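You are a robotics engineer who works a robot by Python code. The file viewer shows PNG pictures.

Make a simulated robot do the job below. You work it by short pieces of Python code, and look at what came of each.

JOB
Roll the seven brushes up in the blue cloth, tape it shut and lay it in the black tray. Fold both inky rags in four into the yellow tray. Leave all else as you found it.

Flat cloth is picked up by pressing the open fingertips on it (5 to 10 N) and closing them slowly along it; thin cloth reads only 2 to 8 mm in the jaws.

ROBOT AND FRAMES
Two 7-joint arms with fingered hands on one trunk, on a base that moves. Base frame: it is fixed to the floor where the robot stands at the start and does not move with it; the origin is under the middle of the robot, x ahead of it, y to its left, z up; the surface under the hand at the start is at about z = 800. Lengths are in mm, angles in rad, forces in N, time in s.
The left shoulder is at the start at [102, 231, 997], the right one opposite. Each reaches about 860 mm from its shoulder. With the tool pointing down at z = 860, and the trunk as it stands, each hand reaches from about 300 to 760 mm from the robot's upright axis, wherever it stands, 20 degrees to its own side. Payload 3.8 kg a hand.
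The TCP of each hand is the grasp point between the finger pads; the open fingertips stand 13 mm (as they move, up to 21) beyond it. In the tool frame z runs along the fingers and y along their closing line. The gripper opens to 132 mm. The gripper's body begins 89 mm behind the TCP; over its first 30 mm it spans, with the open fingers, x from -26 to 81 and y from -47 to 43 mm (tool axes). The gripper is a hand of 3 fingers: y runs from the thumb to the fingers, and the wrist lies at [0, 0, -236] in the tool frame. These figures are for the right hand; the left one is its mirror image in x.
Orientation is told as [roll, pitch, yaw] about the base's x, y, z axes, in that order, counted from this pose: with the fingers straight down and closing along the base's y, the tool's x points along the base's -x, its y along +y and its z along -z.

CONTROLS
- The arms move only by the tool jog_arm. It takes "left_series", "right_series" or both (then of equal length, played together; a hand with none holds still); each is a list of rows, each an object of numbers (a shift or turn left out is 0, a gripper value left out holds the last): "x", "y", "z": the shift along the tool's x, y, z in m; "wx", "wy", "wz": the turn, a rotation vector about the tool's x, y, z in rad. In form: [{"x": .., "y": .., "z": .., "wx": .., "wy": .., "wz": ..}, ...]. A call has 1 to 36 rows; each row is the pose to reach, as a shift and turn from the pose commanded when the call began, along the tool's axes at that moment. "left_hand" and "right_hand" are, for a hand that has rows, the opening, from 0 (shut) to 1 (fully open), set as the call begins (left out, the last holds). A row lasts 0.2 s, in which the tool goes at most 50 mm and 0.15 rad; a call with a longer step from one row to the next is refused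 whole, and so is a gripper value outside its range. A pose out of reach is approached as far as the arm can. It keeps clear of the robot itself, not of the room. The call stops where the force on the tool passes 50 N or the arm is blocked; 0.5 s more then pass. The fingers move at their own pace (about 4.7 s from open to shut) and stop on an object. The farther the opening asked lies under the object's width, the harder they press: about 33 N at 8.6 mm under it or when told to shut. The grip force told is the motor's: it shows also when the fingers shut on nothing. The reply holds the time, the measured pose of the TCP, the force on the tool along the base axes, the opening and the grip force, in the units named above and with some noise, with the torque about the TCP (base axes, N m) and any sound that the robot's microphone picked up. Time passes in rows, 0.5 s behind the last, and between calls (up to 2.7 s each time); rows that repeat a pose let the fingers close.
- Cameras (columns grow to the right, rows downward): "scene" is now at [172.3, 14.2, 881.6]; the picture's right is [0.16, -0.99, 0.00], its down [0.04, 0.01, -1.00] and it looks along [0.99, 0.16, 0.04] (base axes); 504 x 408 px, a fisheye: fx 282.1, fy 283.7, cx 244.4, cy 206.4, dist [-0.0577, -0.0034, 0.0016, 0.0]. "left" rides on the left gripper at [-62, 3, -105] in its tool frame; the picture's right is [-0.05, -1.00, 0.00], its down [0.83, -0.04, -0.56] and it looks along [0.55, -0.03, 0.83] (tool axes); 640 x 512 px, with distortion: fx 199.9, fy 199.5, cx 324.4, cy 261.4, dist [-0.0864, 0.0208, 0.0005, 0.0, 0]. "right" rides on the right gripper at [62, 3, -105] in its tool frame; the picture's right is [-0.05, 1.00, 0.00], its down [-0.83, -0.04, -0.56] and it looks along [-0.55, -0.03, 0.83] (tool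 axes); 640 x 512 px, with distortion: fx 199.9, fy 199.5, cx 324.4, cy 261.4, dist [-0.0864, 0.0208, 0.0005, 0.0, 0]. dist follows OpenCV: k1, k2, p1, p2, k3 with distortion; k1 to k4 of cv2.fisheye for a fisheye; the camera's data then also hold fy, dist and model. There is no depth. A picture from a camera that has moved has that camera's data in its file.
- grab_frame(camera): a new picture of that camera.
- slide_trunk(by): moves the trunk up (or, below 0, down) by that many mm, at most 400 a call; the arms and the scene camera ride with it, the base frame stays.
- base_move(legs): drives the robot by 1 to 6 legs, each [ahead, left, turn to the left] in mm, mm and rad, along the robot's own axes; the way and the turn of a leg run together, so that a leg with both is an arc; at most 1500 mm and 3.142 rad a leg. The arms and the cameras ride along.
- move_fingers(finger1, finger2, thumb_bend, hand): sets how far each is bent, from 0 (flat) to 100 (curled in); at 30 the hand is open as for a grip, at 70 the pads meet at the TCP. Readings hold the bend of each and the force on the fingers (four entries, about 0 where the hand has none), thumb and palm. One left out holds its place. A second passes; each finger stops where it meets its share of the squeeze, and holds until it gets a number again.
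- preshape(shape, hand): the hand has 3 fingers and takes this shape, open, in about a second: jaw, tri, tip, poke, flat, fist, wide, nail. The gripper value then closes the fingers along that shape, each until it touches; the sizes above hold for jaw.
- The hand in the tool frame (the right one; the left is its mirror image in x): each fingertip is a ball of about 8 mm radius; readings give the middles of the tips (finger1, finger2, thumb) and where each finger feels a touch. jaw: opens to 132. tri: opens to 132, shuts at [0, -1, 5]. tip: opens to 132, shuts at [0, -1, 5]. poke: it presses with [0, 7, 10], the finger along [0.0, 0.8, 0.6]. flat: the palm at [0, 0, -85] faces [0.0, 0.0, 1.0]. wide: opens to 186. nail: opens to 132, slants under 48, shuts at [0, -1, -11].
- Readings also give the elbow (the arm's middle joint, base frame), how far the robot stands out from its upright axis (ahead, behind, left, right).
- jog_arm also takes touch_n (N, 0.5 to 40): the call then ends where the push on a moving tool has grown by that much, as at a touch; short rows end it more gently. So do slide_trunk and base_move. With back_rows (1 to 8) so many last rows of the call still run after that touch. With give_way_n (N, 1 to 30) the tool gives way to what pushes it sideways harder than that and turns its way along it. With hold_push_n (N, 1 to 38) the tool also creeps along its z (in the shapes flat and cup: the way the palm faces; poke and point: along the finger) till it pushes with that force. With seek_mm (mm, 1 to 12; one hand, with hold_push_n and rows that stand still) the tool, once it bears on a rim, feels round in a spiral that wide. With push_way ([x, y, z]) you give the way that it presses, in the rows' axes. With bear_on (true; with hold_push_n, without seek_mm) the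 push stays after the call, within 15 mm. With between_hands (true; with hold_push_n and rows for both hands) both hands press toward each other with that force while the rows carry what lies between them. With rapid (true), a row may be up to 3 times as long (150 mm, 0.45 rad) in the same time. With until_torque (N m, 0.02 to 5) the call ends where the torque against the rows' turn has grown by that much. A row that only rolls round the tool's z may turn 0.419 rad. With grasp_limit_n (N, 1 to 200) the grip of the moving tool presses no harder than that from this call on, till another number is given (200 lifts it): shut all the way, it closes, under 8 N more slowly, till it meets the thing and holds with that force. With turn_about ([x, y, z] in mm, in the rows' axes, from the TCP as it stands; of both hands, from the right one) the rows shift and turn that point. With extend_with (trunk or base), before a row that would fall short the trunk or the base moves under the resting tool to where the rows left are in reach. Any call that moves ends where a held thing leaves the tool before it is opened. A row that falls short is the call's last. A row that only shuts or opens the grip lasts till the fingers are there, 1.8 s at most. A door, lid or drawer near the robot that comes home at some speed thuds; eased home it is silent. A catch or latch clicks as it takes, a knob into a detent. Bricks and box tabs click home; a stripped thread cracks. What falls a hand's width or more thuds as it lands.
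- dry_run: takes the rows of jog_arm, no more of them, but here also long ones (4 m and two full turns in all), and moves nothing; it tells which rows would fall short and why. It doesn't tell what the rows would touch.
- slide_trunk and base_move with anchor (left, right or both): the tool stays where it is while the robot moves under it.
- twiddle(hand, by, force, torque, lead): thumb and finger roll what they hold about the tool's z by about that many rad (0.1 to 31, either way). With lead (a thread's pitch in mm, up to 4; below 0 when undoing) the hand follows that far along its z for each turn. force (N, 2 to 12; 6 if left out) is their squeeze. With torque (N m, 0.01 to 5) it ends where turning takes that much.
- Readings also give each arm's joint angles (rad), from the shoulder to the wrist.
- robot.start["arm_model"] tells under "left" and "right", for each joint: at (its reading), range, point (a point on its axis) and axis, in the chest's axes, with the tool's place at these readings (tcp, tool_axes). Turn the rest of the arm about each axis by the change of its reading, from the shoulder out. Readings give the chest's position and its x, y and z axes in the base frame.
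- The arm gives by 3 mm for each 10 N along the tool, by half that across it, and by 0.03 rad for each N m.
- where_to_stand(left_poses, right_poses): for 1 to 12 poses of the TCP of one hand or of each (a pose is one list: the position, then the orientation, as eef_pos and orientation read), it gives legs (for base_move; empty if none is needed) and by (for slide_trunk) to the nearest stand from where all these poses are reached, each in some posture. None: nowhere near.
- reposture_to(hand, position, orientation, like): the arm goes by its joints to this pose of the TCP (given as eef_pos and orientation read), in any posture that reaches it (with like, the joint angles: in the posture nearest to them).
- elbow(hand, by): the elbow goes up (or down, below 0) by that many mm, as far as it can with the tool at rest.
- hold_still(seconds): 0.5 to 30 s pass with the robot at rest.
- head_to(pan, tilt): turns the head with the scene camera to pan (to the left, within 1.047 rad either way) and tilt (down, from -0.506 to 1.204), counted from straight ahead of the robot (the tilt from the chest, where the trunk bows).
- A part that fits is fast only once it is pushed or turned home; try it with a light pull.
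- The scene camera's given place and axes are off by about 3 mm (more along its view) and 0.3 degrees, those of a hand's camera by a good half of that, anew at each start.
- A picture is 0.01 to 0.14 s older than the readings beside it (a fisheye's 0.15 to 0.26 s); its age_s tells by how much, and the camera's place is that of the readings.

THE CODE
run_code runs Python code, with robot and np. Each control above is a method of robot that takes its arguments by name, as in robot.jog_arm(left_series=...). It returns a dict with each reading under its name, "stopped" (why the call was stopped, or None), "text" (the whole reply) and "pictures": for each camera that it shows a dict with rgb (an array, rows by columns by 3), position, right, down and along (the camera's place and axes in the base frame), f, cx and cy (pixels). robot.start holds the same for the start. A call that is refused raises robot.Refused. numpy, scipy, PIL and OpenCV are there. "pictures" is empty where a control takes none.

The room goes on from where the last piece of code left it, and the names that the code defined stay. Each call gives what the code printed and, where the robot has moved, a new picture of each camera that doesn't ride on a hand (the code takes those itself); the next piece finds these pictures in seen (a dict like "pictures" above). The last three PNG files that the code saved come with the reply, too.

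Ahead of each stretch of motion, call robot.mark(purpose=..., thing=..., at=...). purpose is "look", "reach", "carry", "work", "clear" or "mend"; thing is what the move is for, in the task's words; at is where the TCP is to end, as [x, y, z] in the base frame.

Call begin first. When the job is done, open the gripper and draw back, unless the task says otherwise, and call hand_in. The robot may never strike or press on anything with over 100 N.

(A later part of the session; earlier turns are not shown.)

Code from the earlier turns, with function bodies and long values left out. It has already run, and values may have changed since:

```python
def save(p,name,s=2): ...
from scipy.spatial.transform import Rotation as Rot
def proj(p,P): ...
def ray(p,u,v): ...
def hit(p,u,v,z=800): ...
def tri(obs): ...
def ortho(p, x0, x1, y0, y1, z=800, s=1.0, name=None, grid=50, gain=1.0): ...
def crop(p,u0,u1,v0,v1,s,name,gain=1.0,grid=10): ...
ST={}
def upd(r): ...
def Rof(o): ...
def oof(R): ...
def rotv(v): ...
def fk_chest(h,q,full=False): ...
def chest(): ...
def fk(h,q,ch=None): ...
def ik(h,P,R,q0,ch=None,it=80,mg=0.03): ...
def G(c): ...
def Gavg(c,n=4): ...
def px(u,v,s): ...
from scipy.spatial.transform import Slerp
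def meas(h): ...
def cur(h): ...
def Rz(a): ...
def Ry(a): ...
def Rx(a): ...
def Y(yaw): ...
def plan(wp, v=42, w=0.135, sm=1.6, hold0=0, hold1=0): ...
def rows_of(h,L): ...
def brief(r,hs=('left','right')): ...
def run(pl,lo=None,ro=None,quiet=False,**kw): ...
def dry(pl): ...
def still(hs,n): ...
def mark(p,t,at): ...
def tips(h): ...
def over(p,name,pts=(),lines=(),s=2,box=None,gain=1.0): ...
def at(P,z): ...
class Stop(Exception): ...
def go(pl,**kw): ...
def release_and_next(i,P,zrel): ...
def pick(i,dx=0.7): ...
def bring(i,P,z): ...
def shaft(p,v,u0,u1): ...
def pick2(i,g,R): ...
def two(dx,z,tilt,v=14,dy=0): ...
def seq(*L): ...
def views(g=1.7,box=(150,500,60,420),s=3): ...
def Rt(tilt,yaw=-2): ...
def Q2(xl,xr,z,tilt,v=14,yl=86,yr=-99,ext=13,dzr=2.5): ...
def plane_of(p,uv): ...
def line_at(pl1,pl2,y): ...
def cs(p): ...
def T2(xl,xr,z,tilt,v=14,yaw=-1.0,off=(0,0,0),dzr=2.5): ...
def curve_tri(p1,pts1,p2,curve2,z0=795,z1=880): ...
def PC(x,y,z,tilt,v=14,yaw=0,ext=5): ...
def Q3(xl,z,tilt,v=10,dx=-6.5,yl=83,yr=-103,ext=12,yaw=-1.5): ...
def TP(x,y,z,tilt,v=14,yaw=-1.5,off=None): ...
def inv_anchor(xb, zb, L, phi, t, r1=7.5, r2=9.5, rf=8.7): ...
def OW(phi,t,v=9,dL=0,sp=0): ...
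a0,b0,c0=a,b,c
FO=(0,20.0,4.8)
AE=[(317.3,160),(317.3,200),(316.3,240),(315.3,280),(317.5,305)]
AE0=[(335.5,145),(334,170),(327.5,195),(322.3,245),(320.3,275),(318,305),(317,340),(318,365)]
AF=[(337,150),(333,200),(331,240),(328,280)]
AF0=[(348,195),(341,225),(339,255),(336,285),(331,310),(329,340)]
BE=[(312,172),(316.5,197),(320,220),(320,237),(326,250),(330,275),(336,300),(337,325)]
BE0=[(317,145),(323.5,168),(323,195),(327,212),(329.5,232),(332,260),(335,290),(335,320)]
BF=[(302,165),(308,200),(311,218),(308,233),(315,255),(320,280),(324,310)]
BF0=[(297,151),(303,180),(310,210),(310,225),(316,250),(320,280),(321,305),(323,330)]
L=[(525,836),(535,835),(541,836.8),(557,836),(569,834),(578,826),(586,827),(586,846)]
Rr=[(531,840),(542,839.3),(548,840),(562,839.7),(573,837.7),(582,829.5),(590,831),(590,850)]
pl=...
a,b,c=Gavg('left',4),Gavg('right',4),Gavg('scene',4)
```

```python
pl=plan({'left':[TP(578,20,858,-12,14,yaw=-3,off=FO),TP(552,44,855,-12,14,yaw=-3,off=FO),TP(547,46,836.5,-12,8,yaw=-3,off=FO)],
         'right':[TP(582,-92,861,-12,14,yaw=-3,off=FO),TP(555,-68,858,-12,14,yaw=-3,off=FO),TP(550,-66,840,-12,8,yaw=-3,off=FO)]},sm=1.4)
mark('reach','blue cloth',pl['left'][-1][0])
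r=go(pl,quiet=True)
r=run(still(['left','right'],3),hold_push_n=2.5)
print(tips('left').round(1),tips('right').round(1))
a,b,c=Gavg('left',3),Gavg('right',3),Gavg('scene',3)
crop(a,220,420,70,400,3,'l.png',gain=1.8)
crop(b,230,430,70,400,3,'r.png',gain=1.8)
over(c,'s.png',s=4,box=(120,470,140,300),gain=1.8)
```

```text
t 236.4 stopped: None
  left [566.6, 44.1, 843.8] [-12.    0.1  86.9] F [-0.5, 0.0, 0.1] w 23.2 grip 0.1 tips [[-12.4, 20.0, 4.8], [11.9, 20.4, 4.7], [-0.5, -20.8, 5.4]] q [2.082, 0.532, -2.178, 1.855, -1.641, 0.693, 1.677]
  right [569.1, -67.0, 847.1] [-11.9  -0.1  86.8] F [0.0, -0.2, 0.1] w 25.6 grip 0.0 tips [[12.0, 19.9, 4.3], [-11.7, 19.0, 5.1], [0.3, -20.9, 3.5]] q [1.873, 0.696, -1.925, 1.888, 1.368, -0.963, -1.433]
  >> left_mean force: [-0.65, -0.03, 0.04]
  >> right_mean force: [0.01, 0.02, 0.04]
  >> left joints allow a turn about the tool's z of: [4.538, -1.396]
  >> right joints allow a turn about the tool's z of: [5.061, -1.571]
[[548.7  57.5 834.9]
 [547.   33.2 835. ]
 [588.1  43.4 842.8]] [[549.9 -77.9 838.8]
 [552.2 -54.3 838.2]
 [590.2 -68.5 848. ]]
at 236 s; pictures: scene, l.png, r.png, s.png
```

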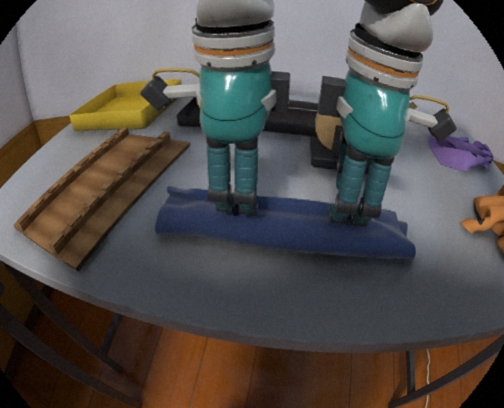

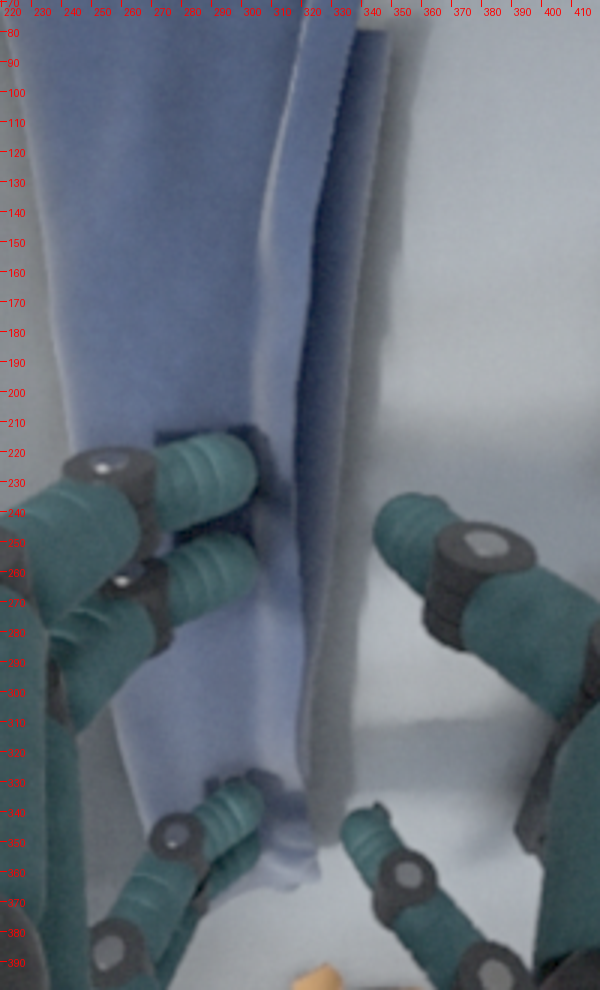

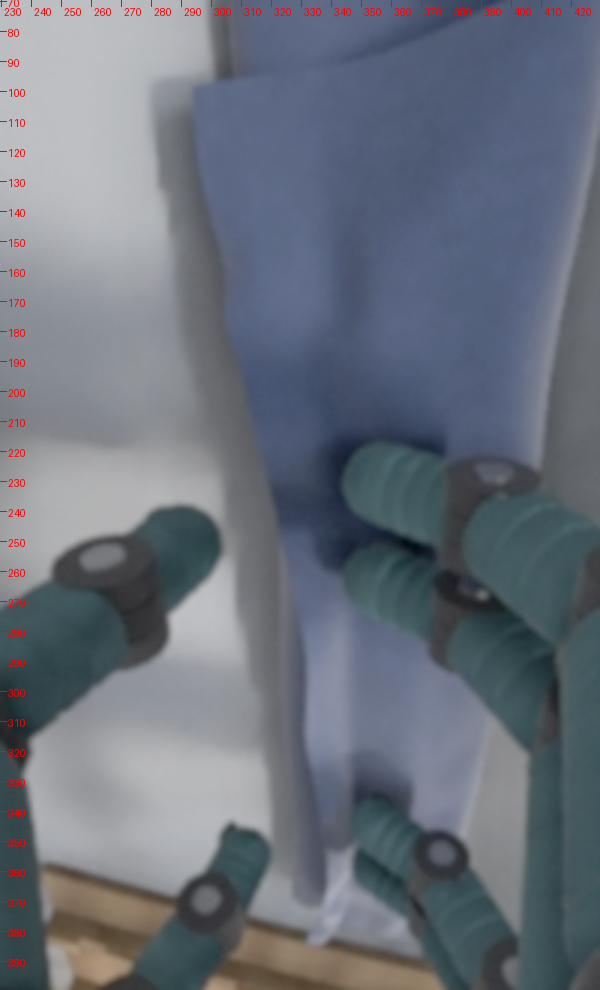

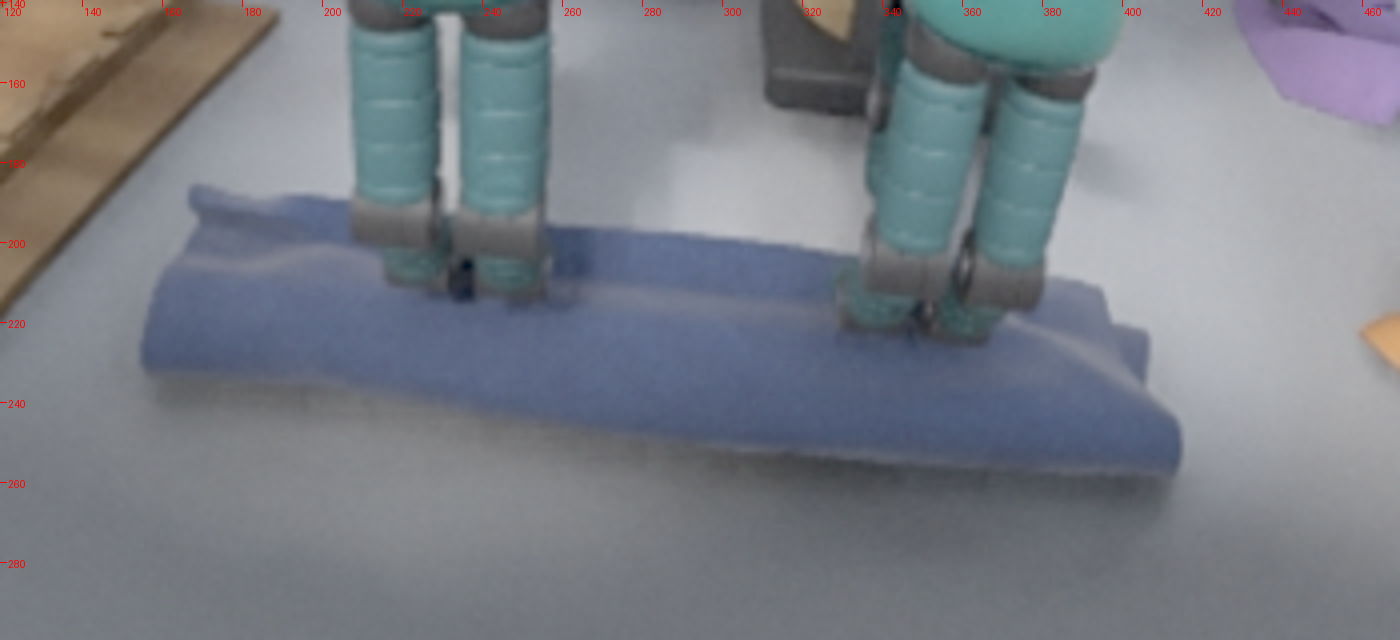

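```python
def sh(h,d,v=5): P,R=cur(h); return (P+np.array(d,float),R,v)
pl=plan({h:[sh(h,(1,0,-1.7),3),sh(h,(11.5,0,-2.0),4)] for h in('left','right')},sm=1.2)
mark('work','blue cloth',pl['left'][-1][0])
r=go(pl)
print(tips('left').round(1),tips('right').round(1))
c0=c
a,b,c=Gavg('left',3),Gavg('right',3),Gavg('scene',3)
crop(a,200,400,70,400,3,'l.png',gain=1.8)
crop(b,250,450,70,400,3,'r.png',gain=1.8)
over(c,'s.png',s=4,box=(120,470,140,300),gain=1.8)
```

```text
t 237.7 stopped: None
  left [577.8, 44.4, 841.6] [-12.    0.1  86.9] F [-0.5, 0.0, -0.3] w 23.2 grip 0.0 tips [[-12.4, 20.0, 4.8], [11.9, 20.4, 4.7], [-0.5, -20.8, 5.4]] q [2.065, 0.532, -2.173, 1.812, -1.611, 0.695, 1.623]
  right [580.5, -67.2, 845.0] [-11.9  -0.1  86.8] F [-0.1, 0.0, 0.1] w 25.6 grip 0.1 tips [[12.0, 19.9, 4.3], [-11.7, 19.0, 5.1], [0.3, -20.9, 3.5]] q [1.862, 0.689, -1.922, 1.843, 1.389, -0.958, -1.478]
  >> left joints allow a turn about the tool's z of: [4.538, -1.396]
  >> right joints allow a turn about the tool's z of: [5.061, -1.571]
[[559.9  57.8 832.7]
 [558.2  33.5 832.8]
 [599.3  43.7 840.6]] [[561.3 -78.1 836.7]
 [563.6 -54.5 836.1]
 [601.6 -68.7 845.9]]
at 238 s; pictures: scene, l.png, r.png, s.png
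```

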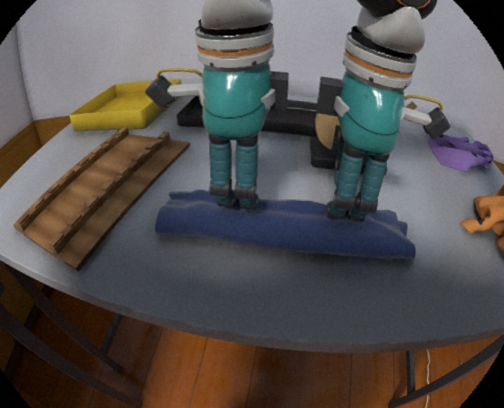

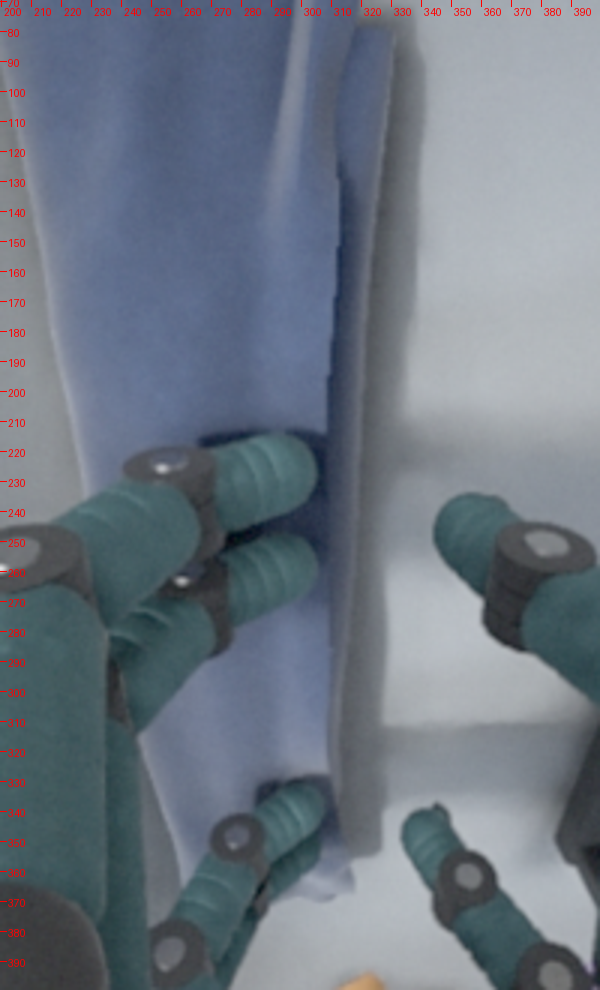

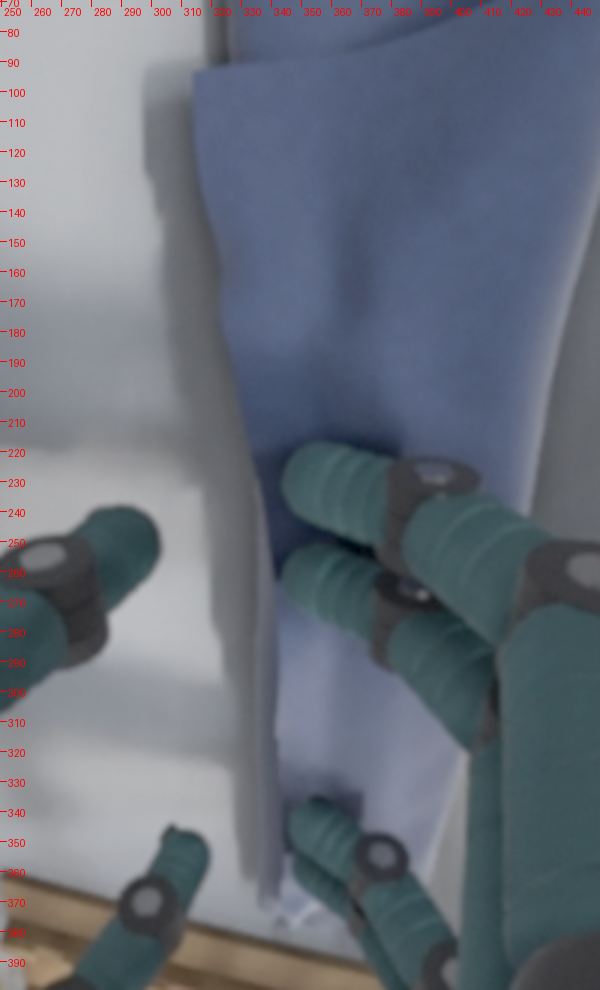

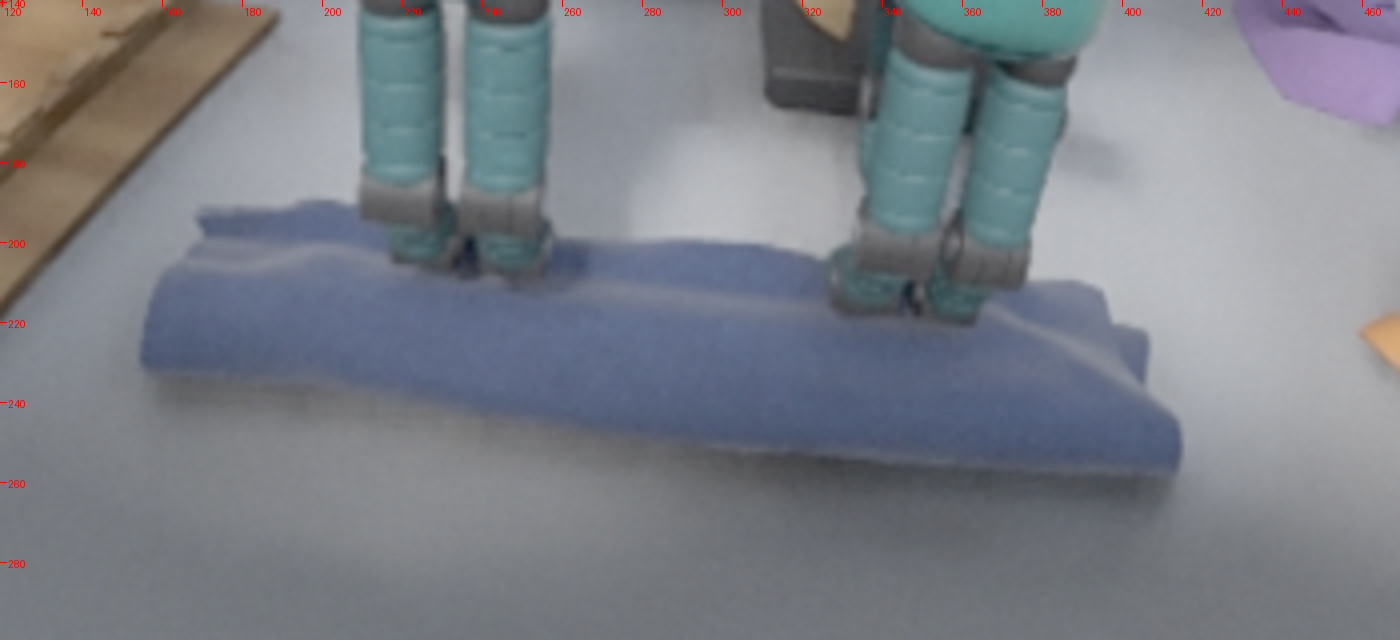

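```python
mark('work','blue cloth',cur('left')[0])
r=run(still(['left','right'],6),hold_push_n=2.5)
print(tips('left').round(1),tips('right').round(1))
a,b,c=Gavg('left',3),Gavg('right',3),Gavg('scene',3)
crop(a,200,400,70,400,3,'l.png',gain=1.8)
crop(b,250,450,70,400,3,'r.png',gain=1.8)
over(c,'s.png',s=4,box=(120,470,140,300),gain=1.8)
```

```text
t 239.4 stopped: None
  left [578.7, 44.2, 838.2] [-11.9   0.1  86.9] F [-0.9, 0.2, 2.3] w 23.7 grip 0.0 tips [[-12.4, 20.0, 4.8], [11.9, 19.6, 5.1], [-0.5, -20.8, 5.4]] q [2.056, 0.527, -2.175, 1.801, -1.613, 0.693, 1.62]
  right [580.3, -67.0, 843.0] [-11.8  -0.1  86.8] F [-0.6, -0.4, 4.0] w 24.1 grip 0.1 tips [[11.6, 18.7, 5.3], [-12.5, 19.0, 4.7], [0.3, -20.9, 3.5]] q [1.857, 0.686, -1.922, 1.84, 1.386, -0.956, -1.478]
  >> left_mean force: [-0.59, -0.08, 0.83]
  >> right_mean force: [-0.34, -0.16, 1.92]
  >> left joints allow a turn about the tool's z of: [4.538, -1.396]
  >> right joints allow a turn about the tool's z of: [5.061, -1.571]
[[560.8  57.6 829.3]
 [560.   33.3 829.2]
 [600.2  43.5 837.2]] [[562.5 -77.6 834. ]
 [563.4 -53.5 834.5]
 [601.4 -68.5 843.8]]
at 239 s; pictures: scene, l.png, r.png, s.png
```

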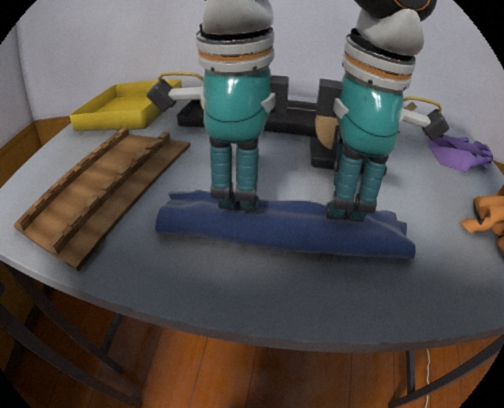

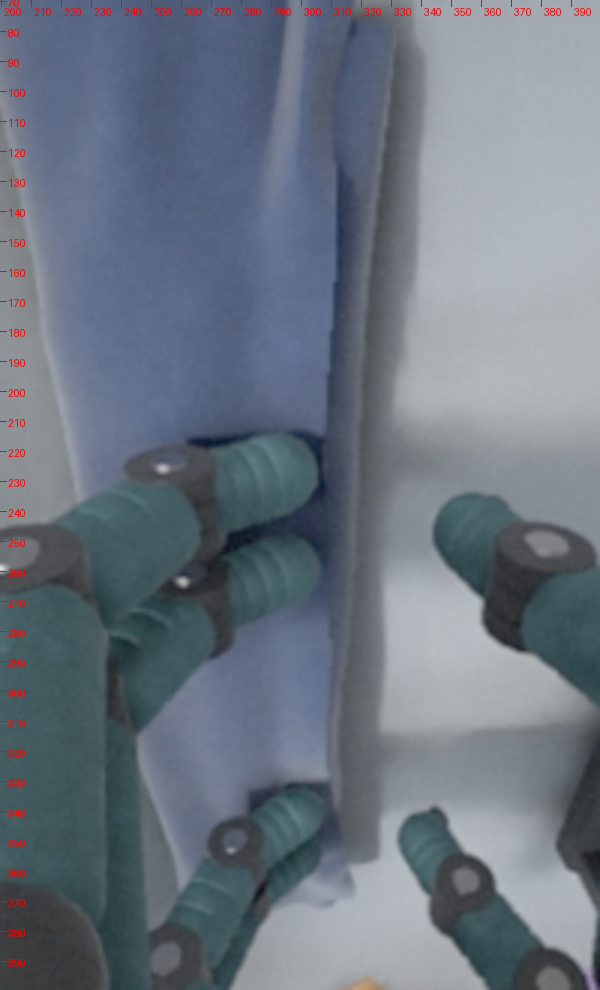

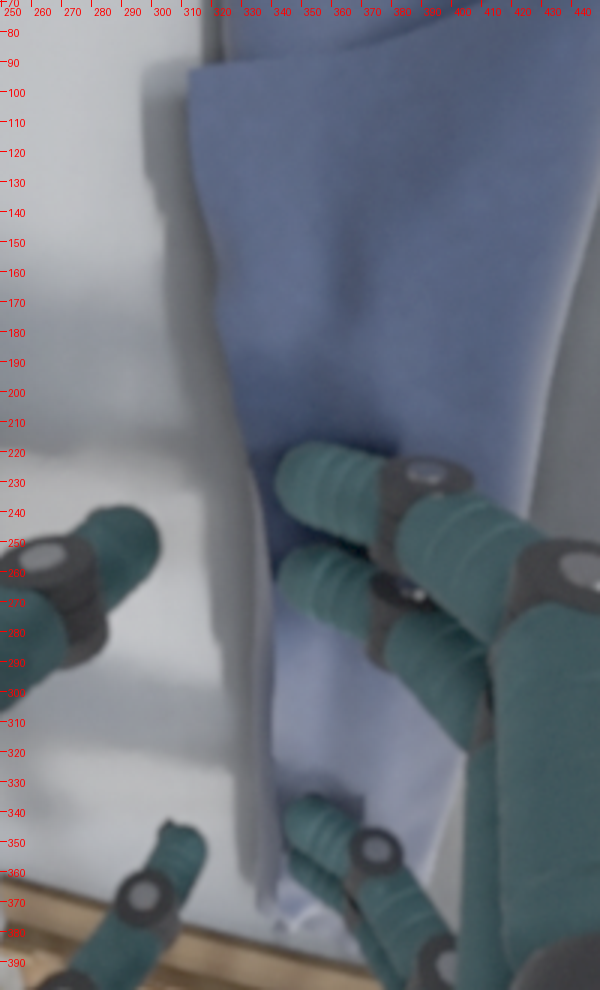

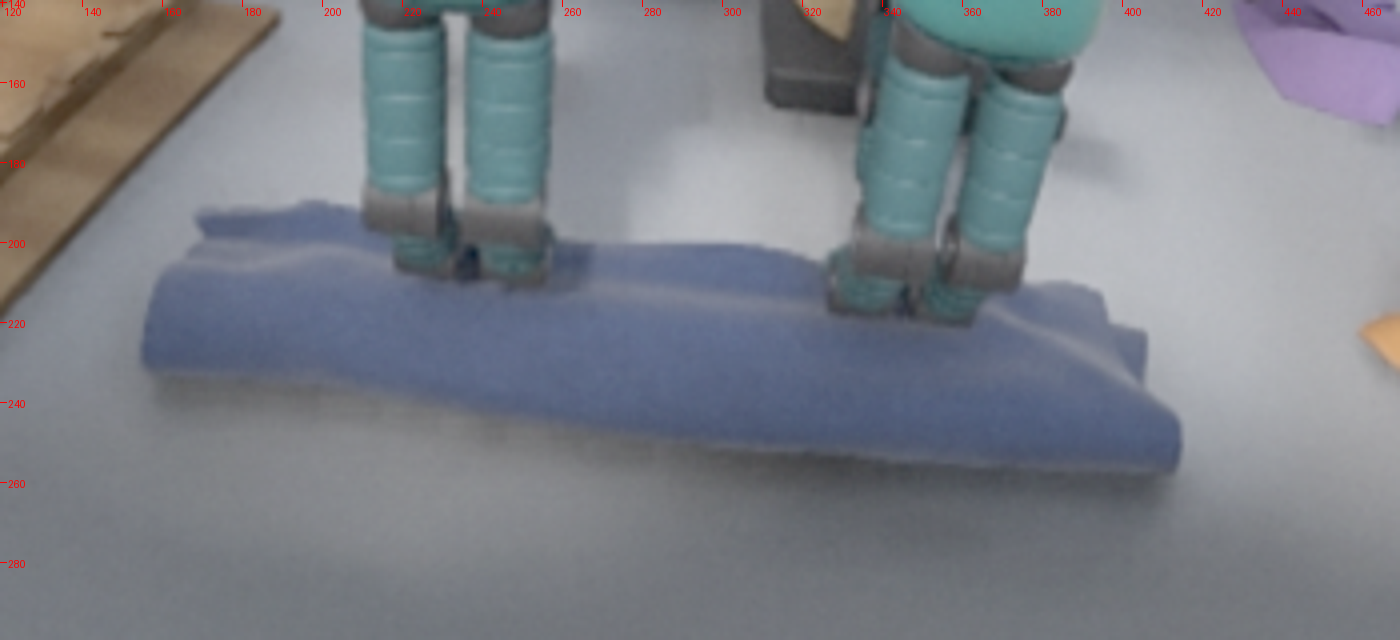

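```python
pl=plan({h:[sh(h,(-24,1,0.5),4)] for h in('left','right')},sm=1.2)
mark('work','blue cloth',pl['left'][-1][0])
r=run(pl,hold_push_n=2.5)
print(tips('left').round(1),tips('right').round(1))
a,b,c=Gavg('left',3),Gavg('right',3),Gavg('scene',3)
crop(a,200,400,70,400,3,'l.png',gain=1.8)
crop(b,250,450,70,400,3,'r.png',gain=1.8)
over(c,'s.png',s=4,box=(120,470,140,300),gain=1.8)
```

```text
t 241.5 stopped: None
  left [555.9, 45.2, 834.6] [-12.   0.  87.] F [0.3, -0.1, 1.7] w 23.2 grip 0.2 tips [[-12.4, 20.0, 4.8], [12.4, 19.8, 5.2], [-0.5, -20.8, 5.4]] q [2.066, 0.525, -2.182, 1.885, -1.703, 0.693, 1.745]
  right [557.6, -66.7, 839.2] [-11.9  -0.1  86.8] F [0.1, 0.0, 0.7] w 24.6 grip 0.1 tips [[12.4, 20.1, 4.8], [-11.5, 20.2, 5.1], [0.3, -20.9, 3.5]] q [1.857, 0.689, -1.929, 1.92, 1.325, -0.969, -1.382]
  >> left joints allow a turn about the tool's z of: [4.712, -1.222]
  >> right joints allow a turn about the tool's z of: [5.061, -1.745]
[[538.   58.6 825.8]
 [537.   33.8 825.4]
 [577.4  44.6 833.6]] [[538.3 -78.  830.3]
 [539.6 -54.2 830.1]
 [578.7 -68.2 840.1]]
at 242 s; pictures: scene, l.png, r.png, s.png
```

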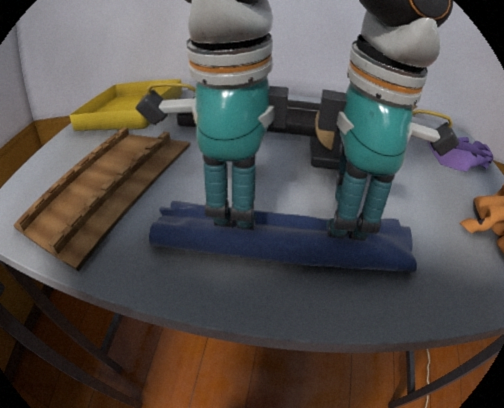

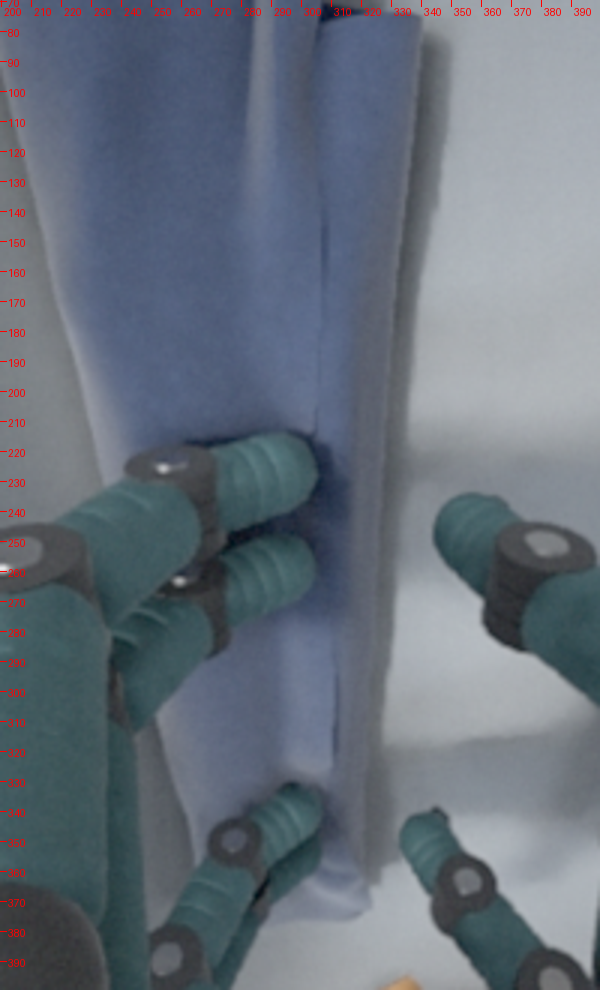

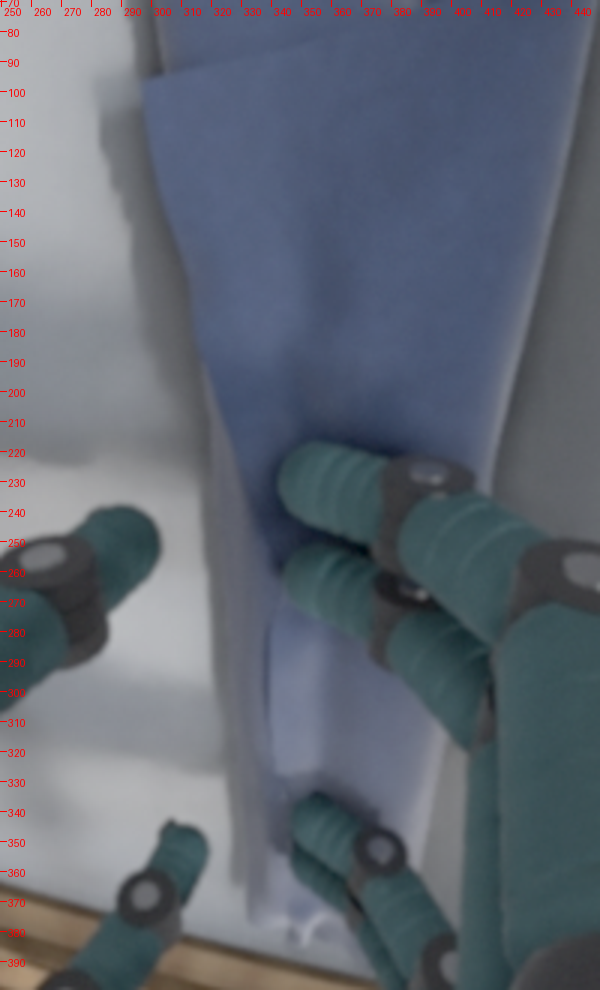

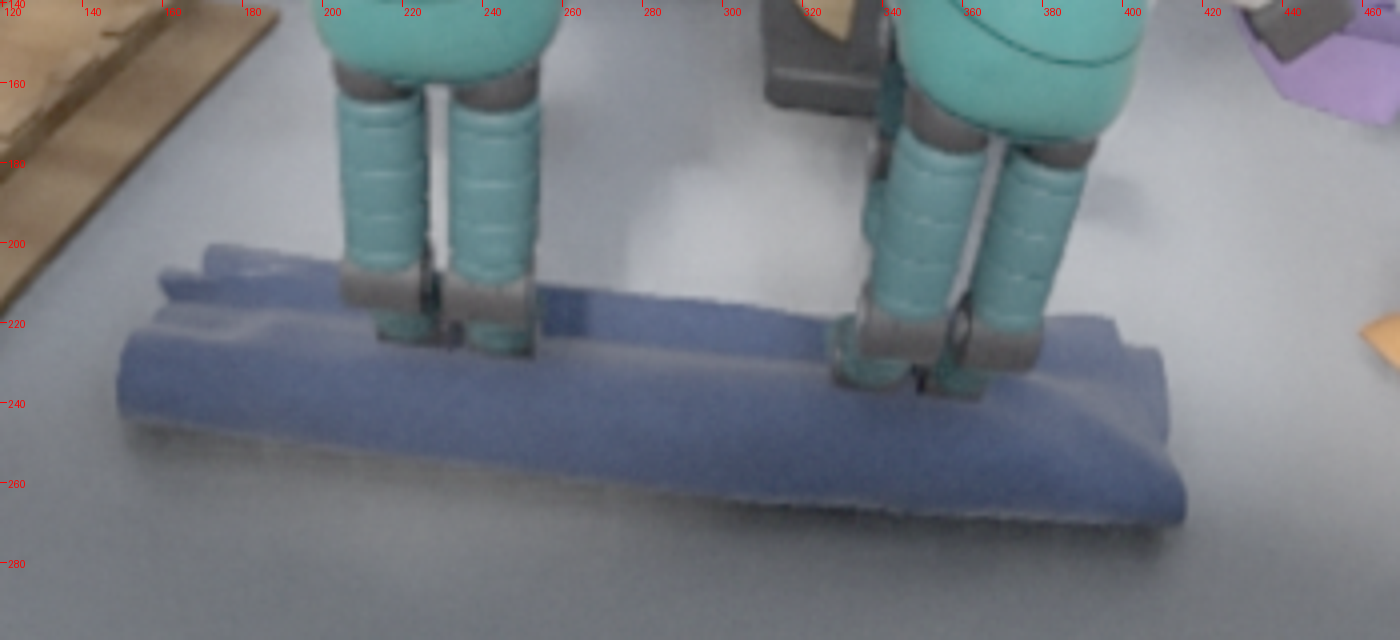

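```python
ortho(a,460,600,-120,160,z=812,s=4.5,name='l.png',grid=20,gain=1.9)
ortho(b,460,600,-190,90,z=815,s=4.5,name='r.png',grid=20,gain=1.9)
ortho(cs(c),460,600,-190,160,z=812,s=3.6,name='s.png',grid=20,gain=1.8)
print(a['position'],b['position'])
```

```text
[534.5 107.9 936.6] [ 529.  -127.   941.6]
at 242 s; pictures: l.png, r.png, s.png
```

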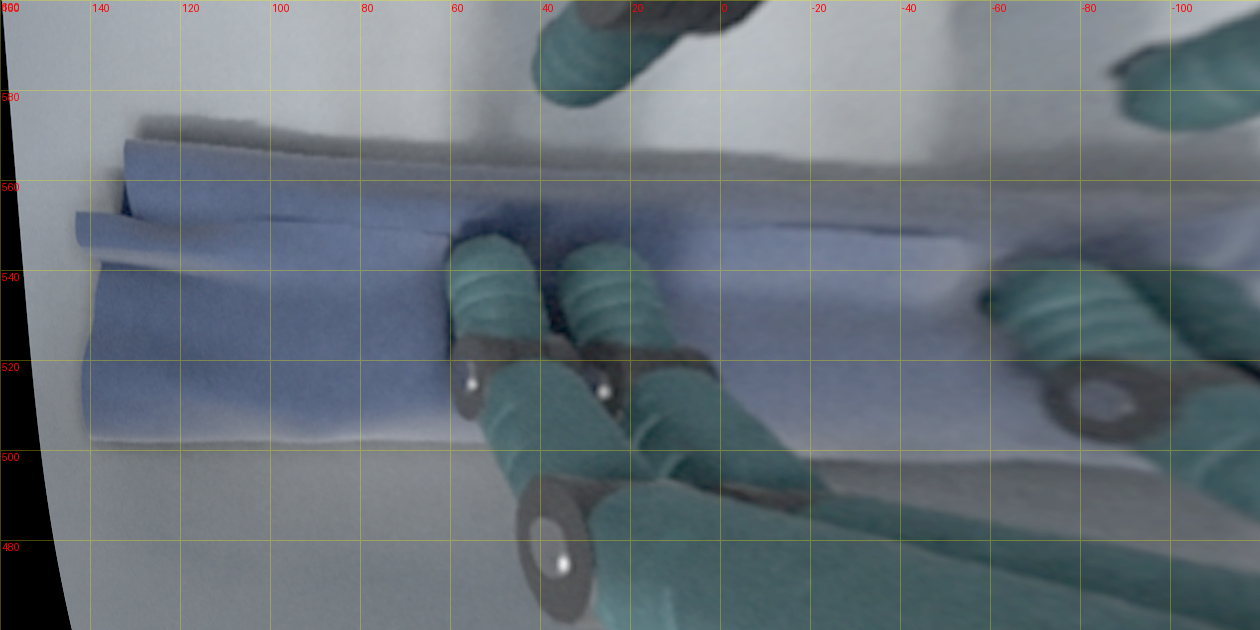

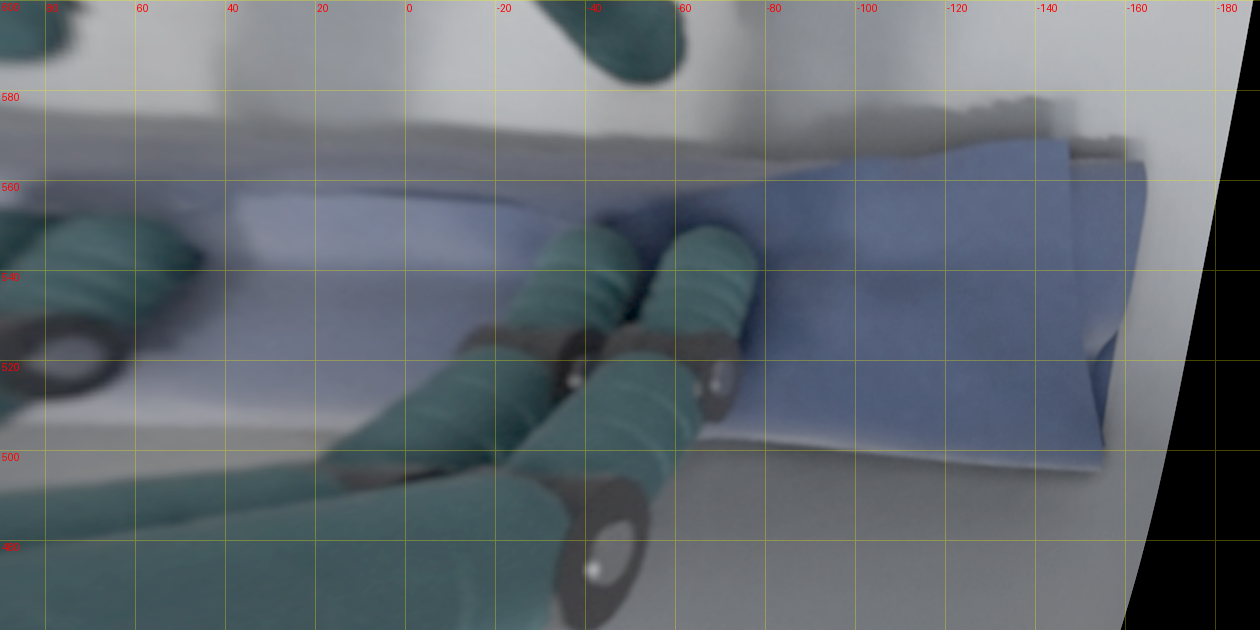

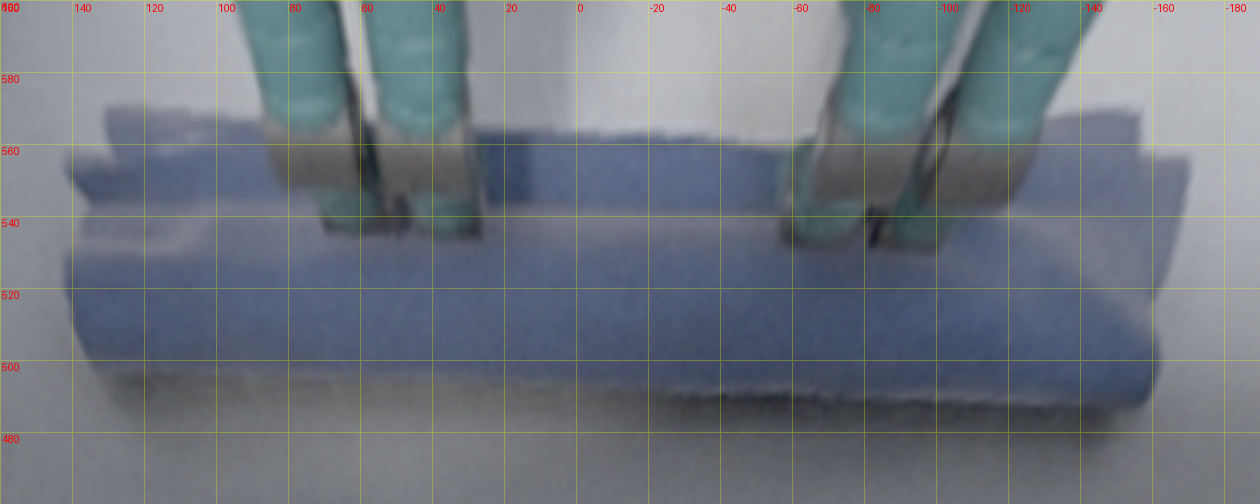

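```python
def Rzy(z,y):
    z=np.array(z,float); z/=np.linalg.norm(z); y=np.array(y,float); y-=z*(y@z); y/=np.linalg.norm(y); return np.stack([np.cross(y,z),y,z],1)
yawT=np.radians(-3)
dT=Rz(-3)@np.array([0,-0.58,0.81]); dT/=np.linalg.norm(dT); nT=Rz(-3)@np.array([0,0.81,0.58]); nT/=np.linalg.norm(nT)
RT=Rzy(-dT,nT); top=np.array([716,-203,930.])
P0,R0=cur('right')
Rm=Slerp([0,1],Rot.from_matrix([R0,RT]))
pl=plan({'right':[(P0+[0,-3,22],R0,14),((585,-130,925),Rm(.35).as_matrix(),40),((680,-222,985),Rm(.85).as_matrix(),40),(top+55*dT,RT,25)]})
dry(pl)
bprev=b
mark('reach','tape',top-4.5*dT)
r=go(pl,ro=26)
b=Gavg('right',4); c=Gavg('scene',3)
over(b,'r.png',s=4,box=(200,450,110,330),gain=1.5,pts=[top,top-70*dT])
over(c,'s.png',s=6,box=(290,470,20,190),gain=1.5)
print(ST['left_ft_force'])
```

```text
dry 17 rows: every row is in reach
right fingertips at the last pose, as now bent (base frame): [[703.0, -215.0, 982.0], [727.0, -216.0, 982.0], [714.0, -249.0, 959.0]]
t 245.4 stopped: None
  right [714.9, -234.7, 975.5] [35.6 -0.2 -2.8] F [-0.3, 0.5, -0.7] w 26.7 grip 0.1 tips [[12.2, 21.4, 5.5], [-11.6, 21.7, 4.2], [-0.3, -22.1, 4.4]] q [1.649, 1.103, -1.611, 1.103, 2.475, -1.185, -1.412]
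  >> right joints allow a turn about the tool's z of: [4.538, -1.745]
[-0.9, -0.3, 0.1]
at 246 s; pictures: scene, r.png, s.png
```

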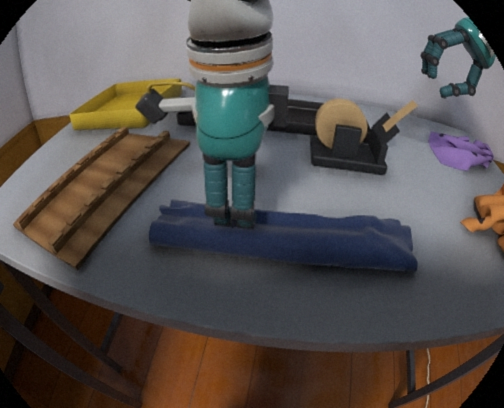

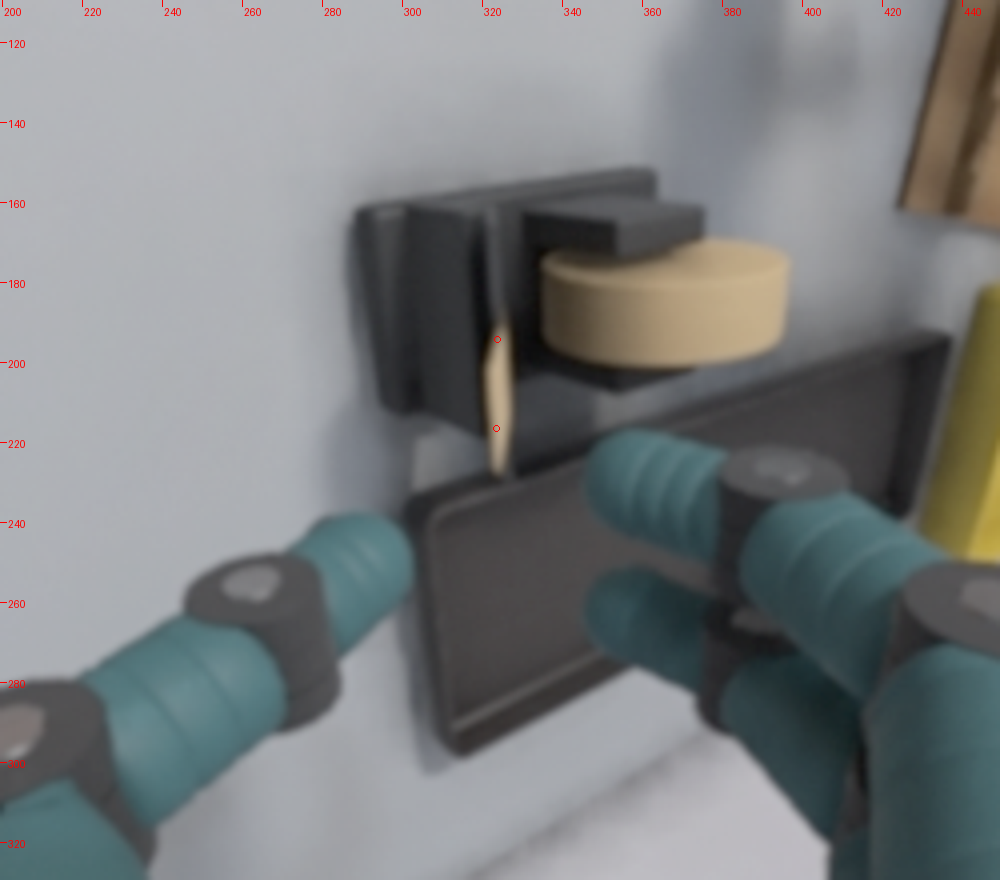

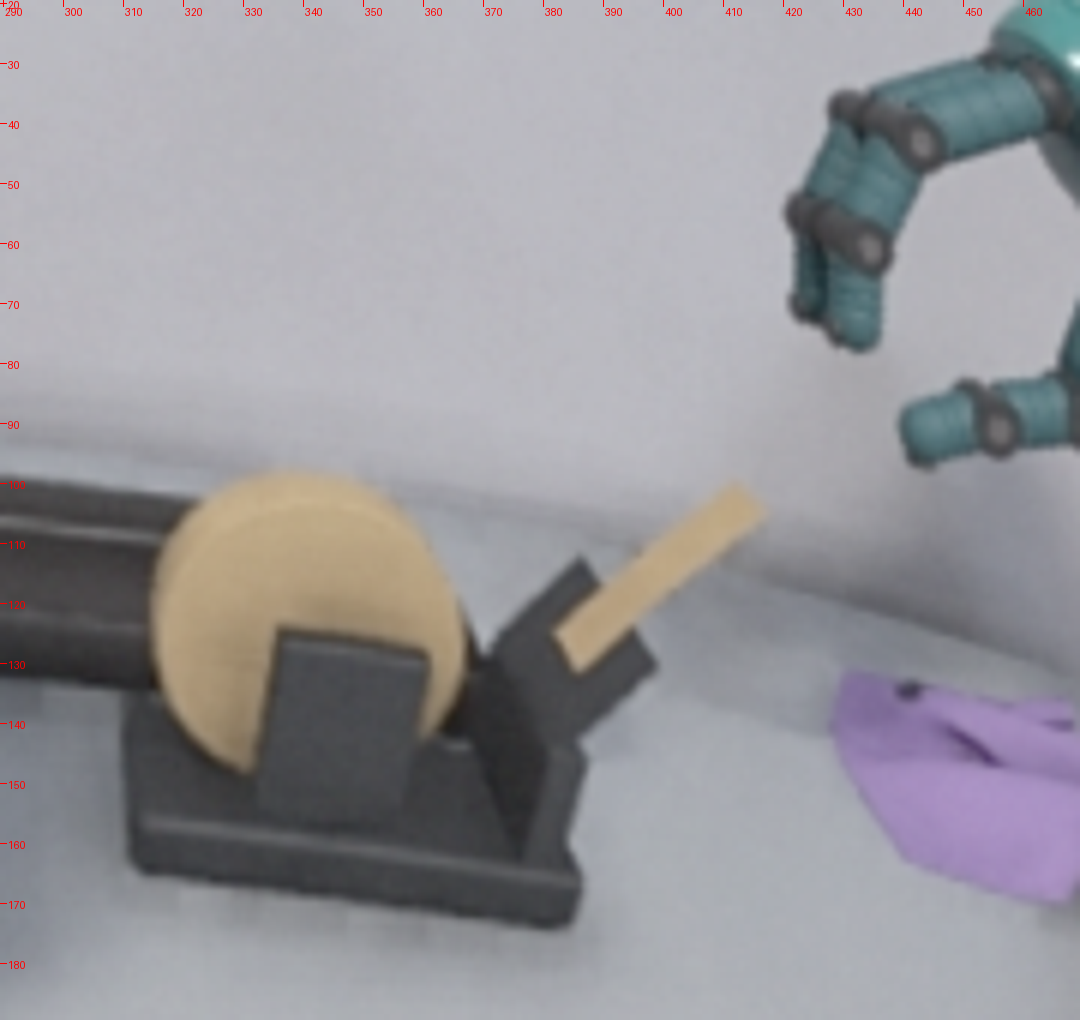

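```python
crop(b,305,345,180,240,16,'r.png',gain=1.2,grid=5)
crop(c,375,450,65,140,13,'s.png',gain=1.3,grid=5)
T=tips('right'); print(T.round(1)); print(proj(cs(c),T).round(1), proj(c,T).round(1))
print(tri([(cs(c),412.3,99.7),(b,324,228)]), tri([(cs(c),386,131.3),(b,325,190)]))
print(tri([(c,412.3,99.7),(b,324,228)]), tri([(c,386,131.3),(b,325,190)]))
over(bprev,'l.png',s=4,box=(0,260,100,330),gain=1.5)
```

```text
[[ 703.7 -213.5  983.4]
 [ 727.4 -215.2  984.8]
 [ 714.5 -250.1  959.1]]
[[427.5  70. ]
 [421.9  65.6]
 [439.5  88. ]] [[426.9  73.6]
 [421.3  69. ]
 [438.8  91.4]]
(array([ 725.25924436, -205.20160669,  926.25830116]), array([3.8, 3.8])) (array([ 711.2242381 , -162.60773734,  868.80233916]), array([5.3, 5.3]))
(array([ 724.23059748, -206.30004927,  930.97986049]), array([1.8, 1.8])) (array([ 710.95022542, -163.9933782 ,  873.45569385]), array([3.5, 3.5]))
at 246 s; pictures: r.png, s.png, l.png
```

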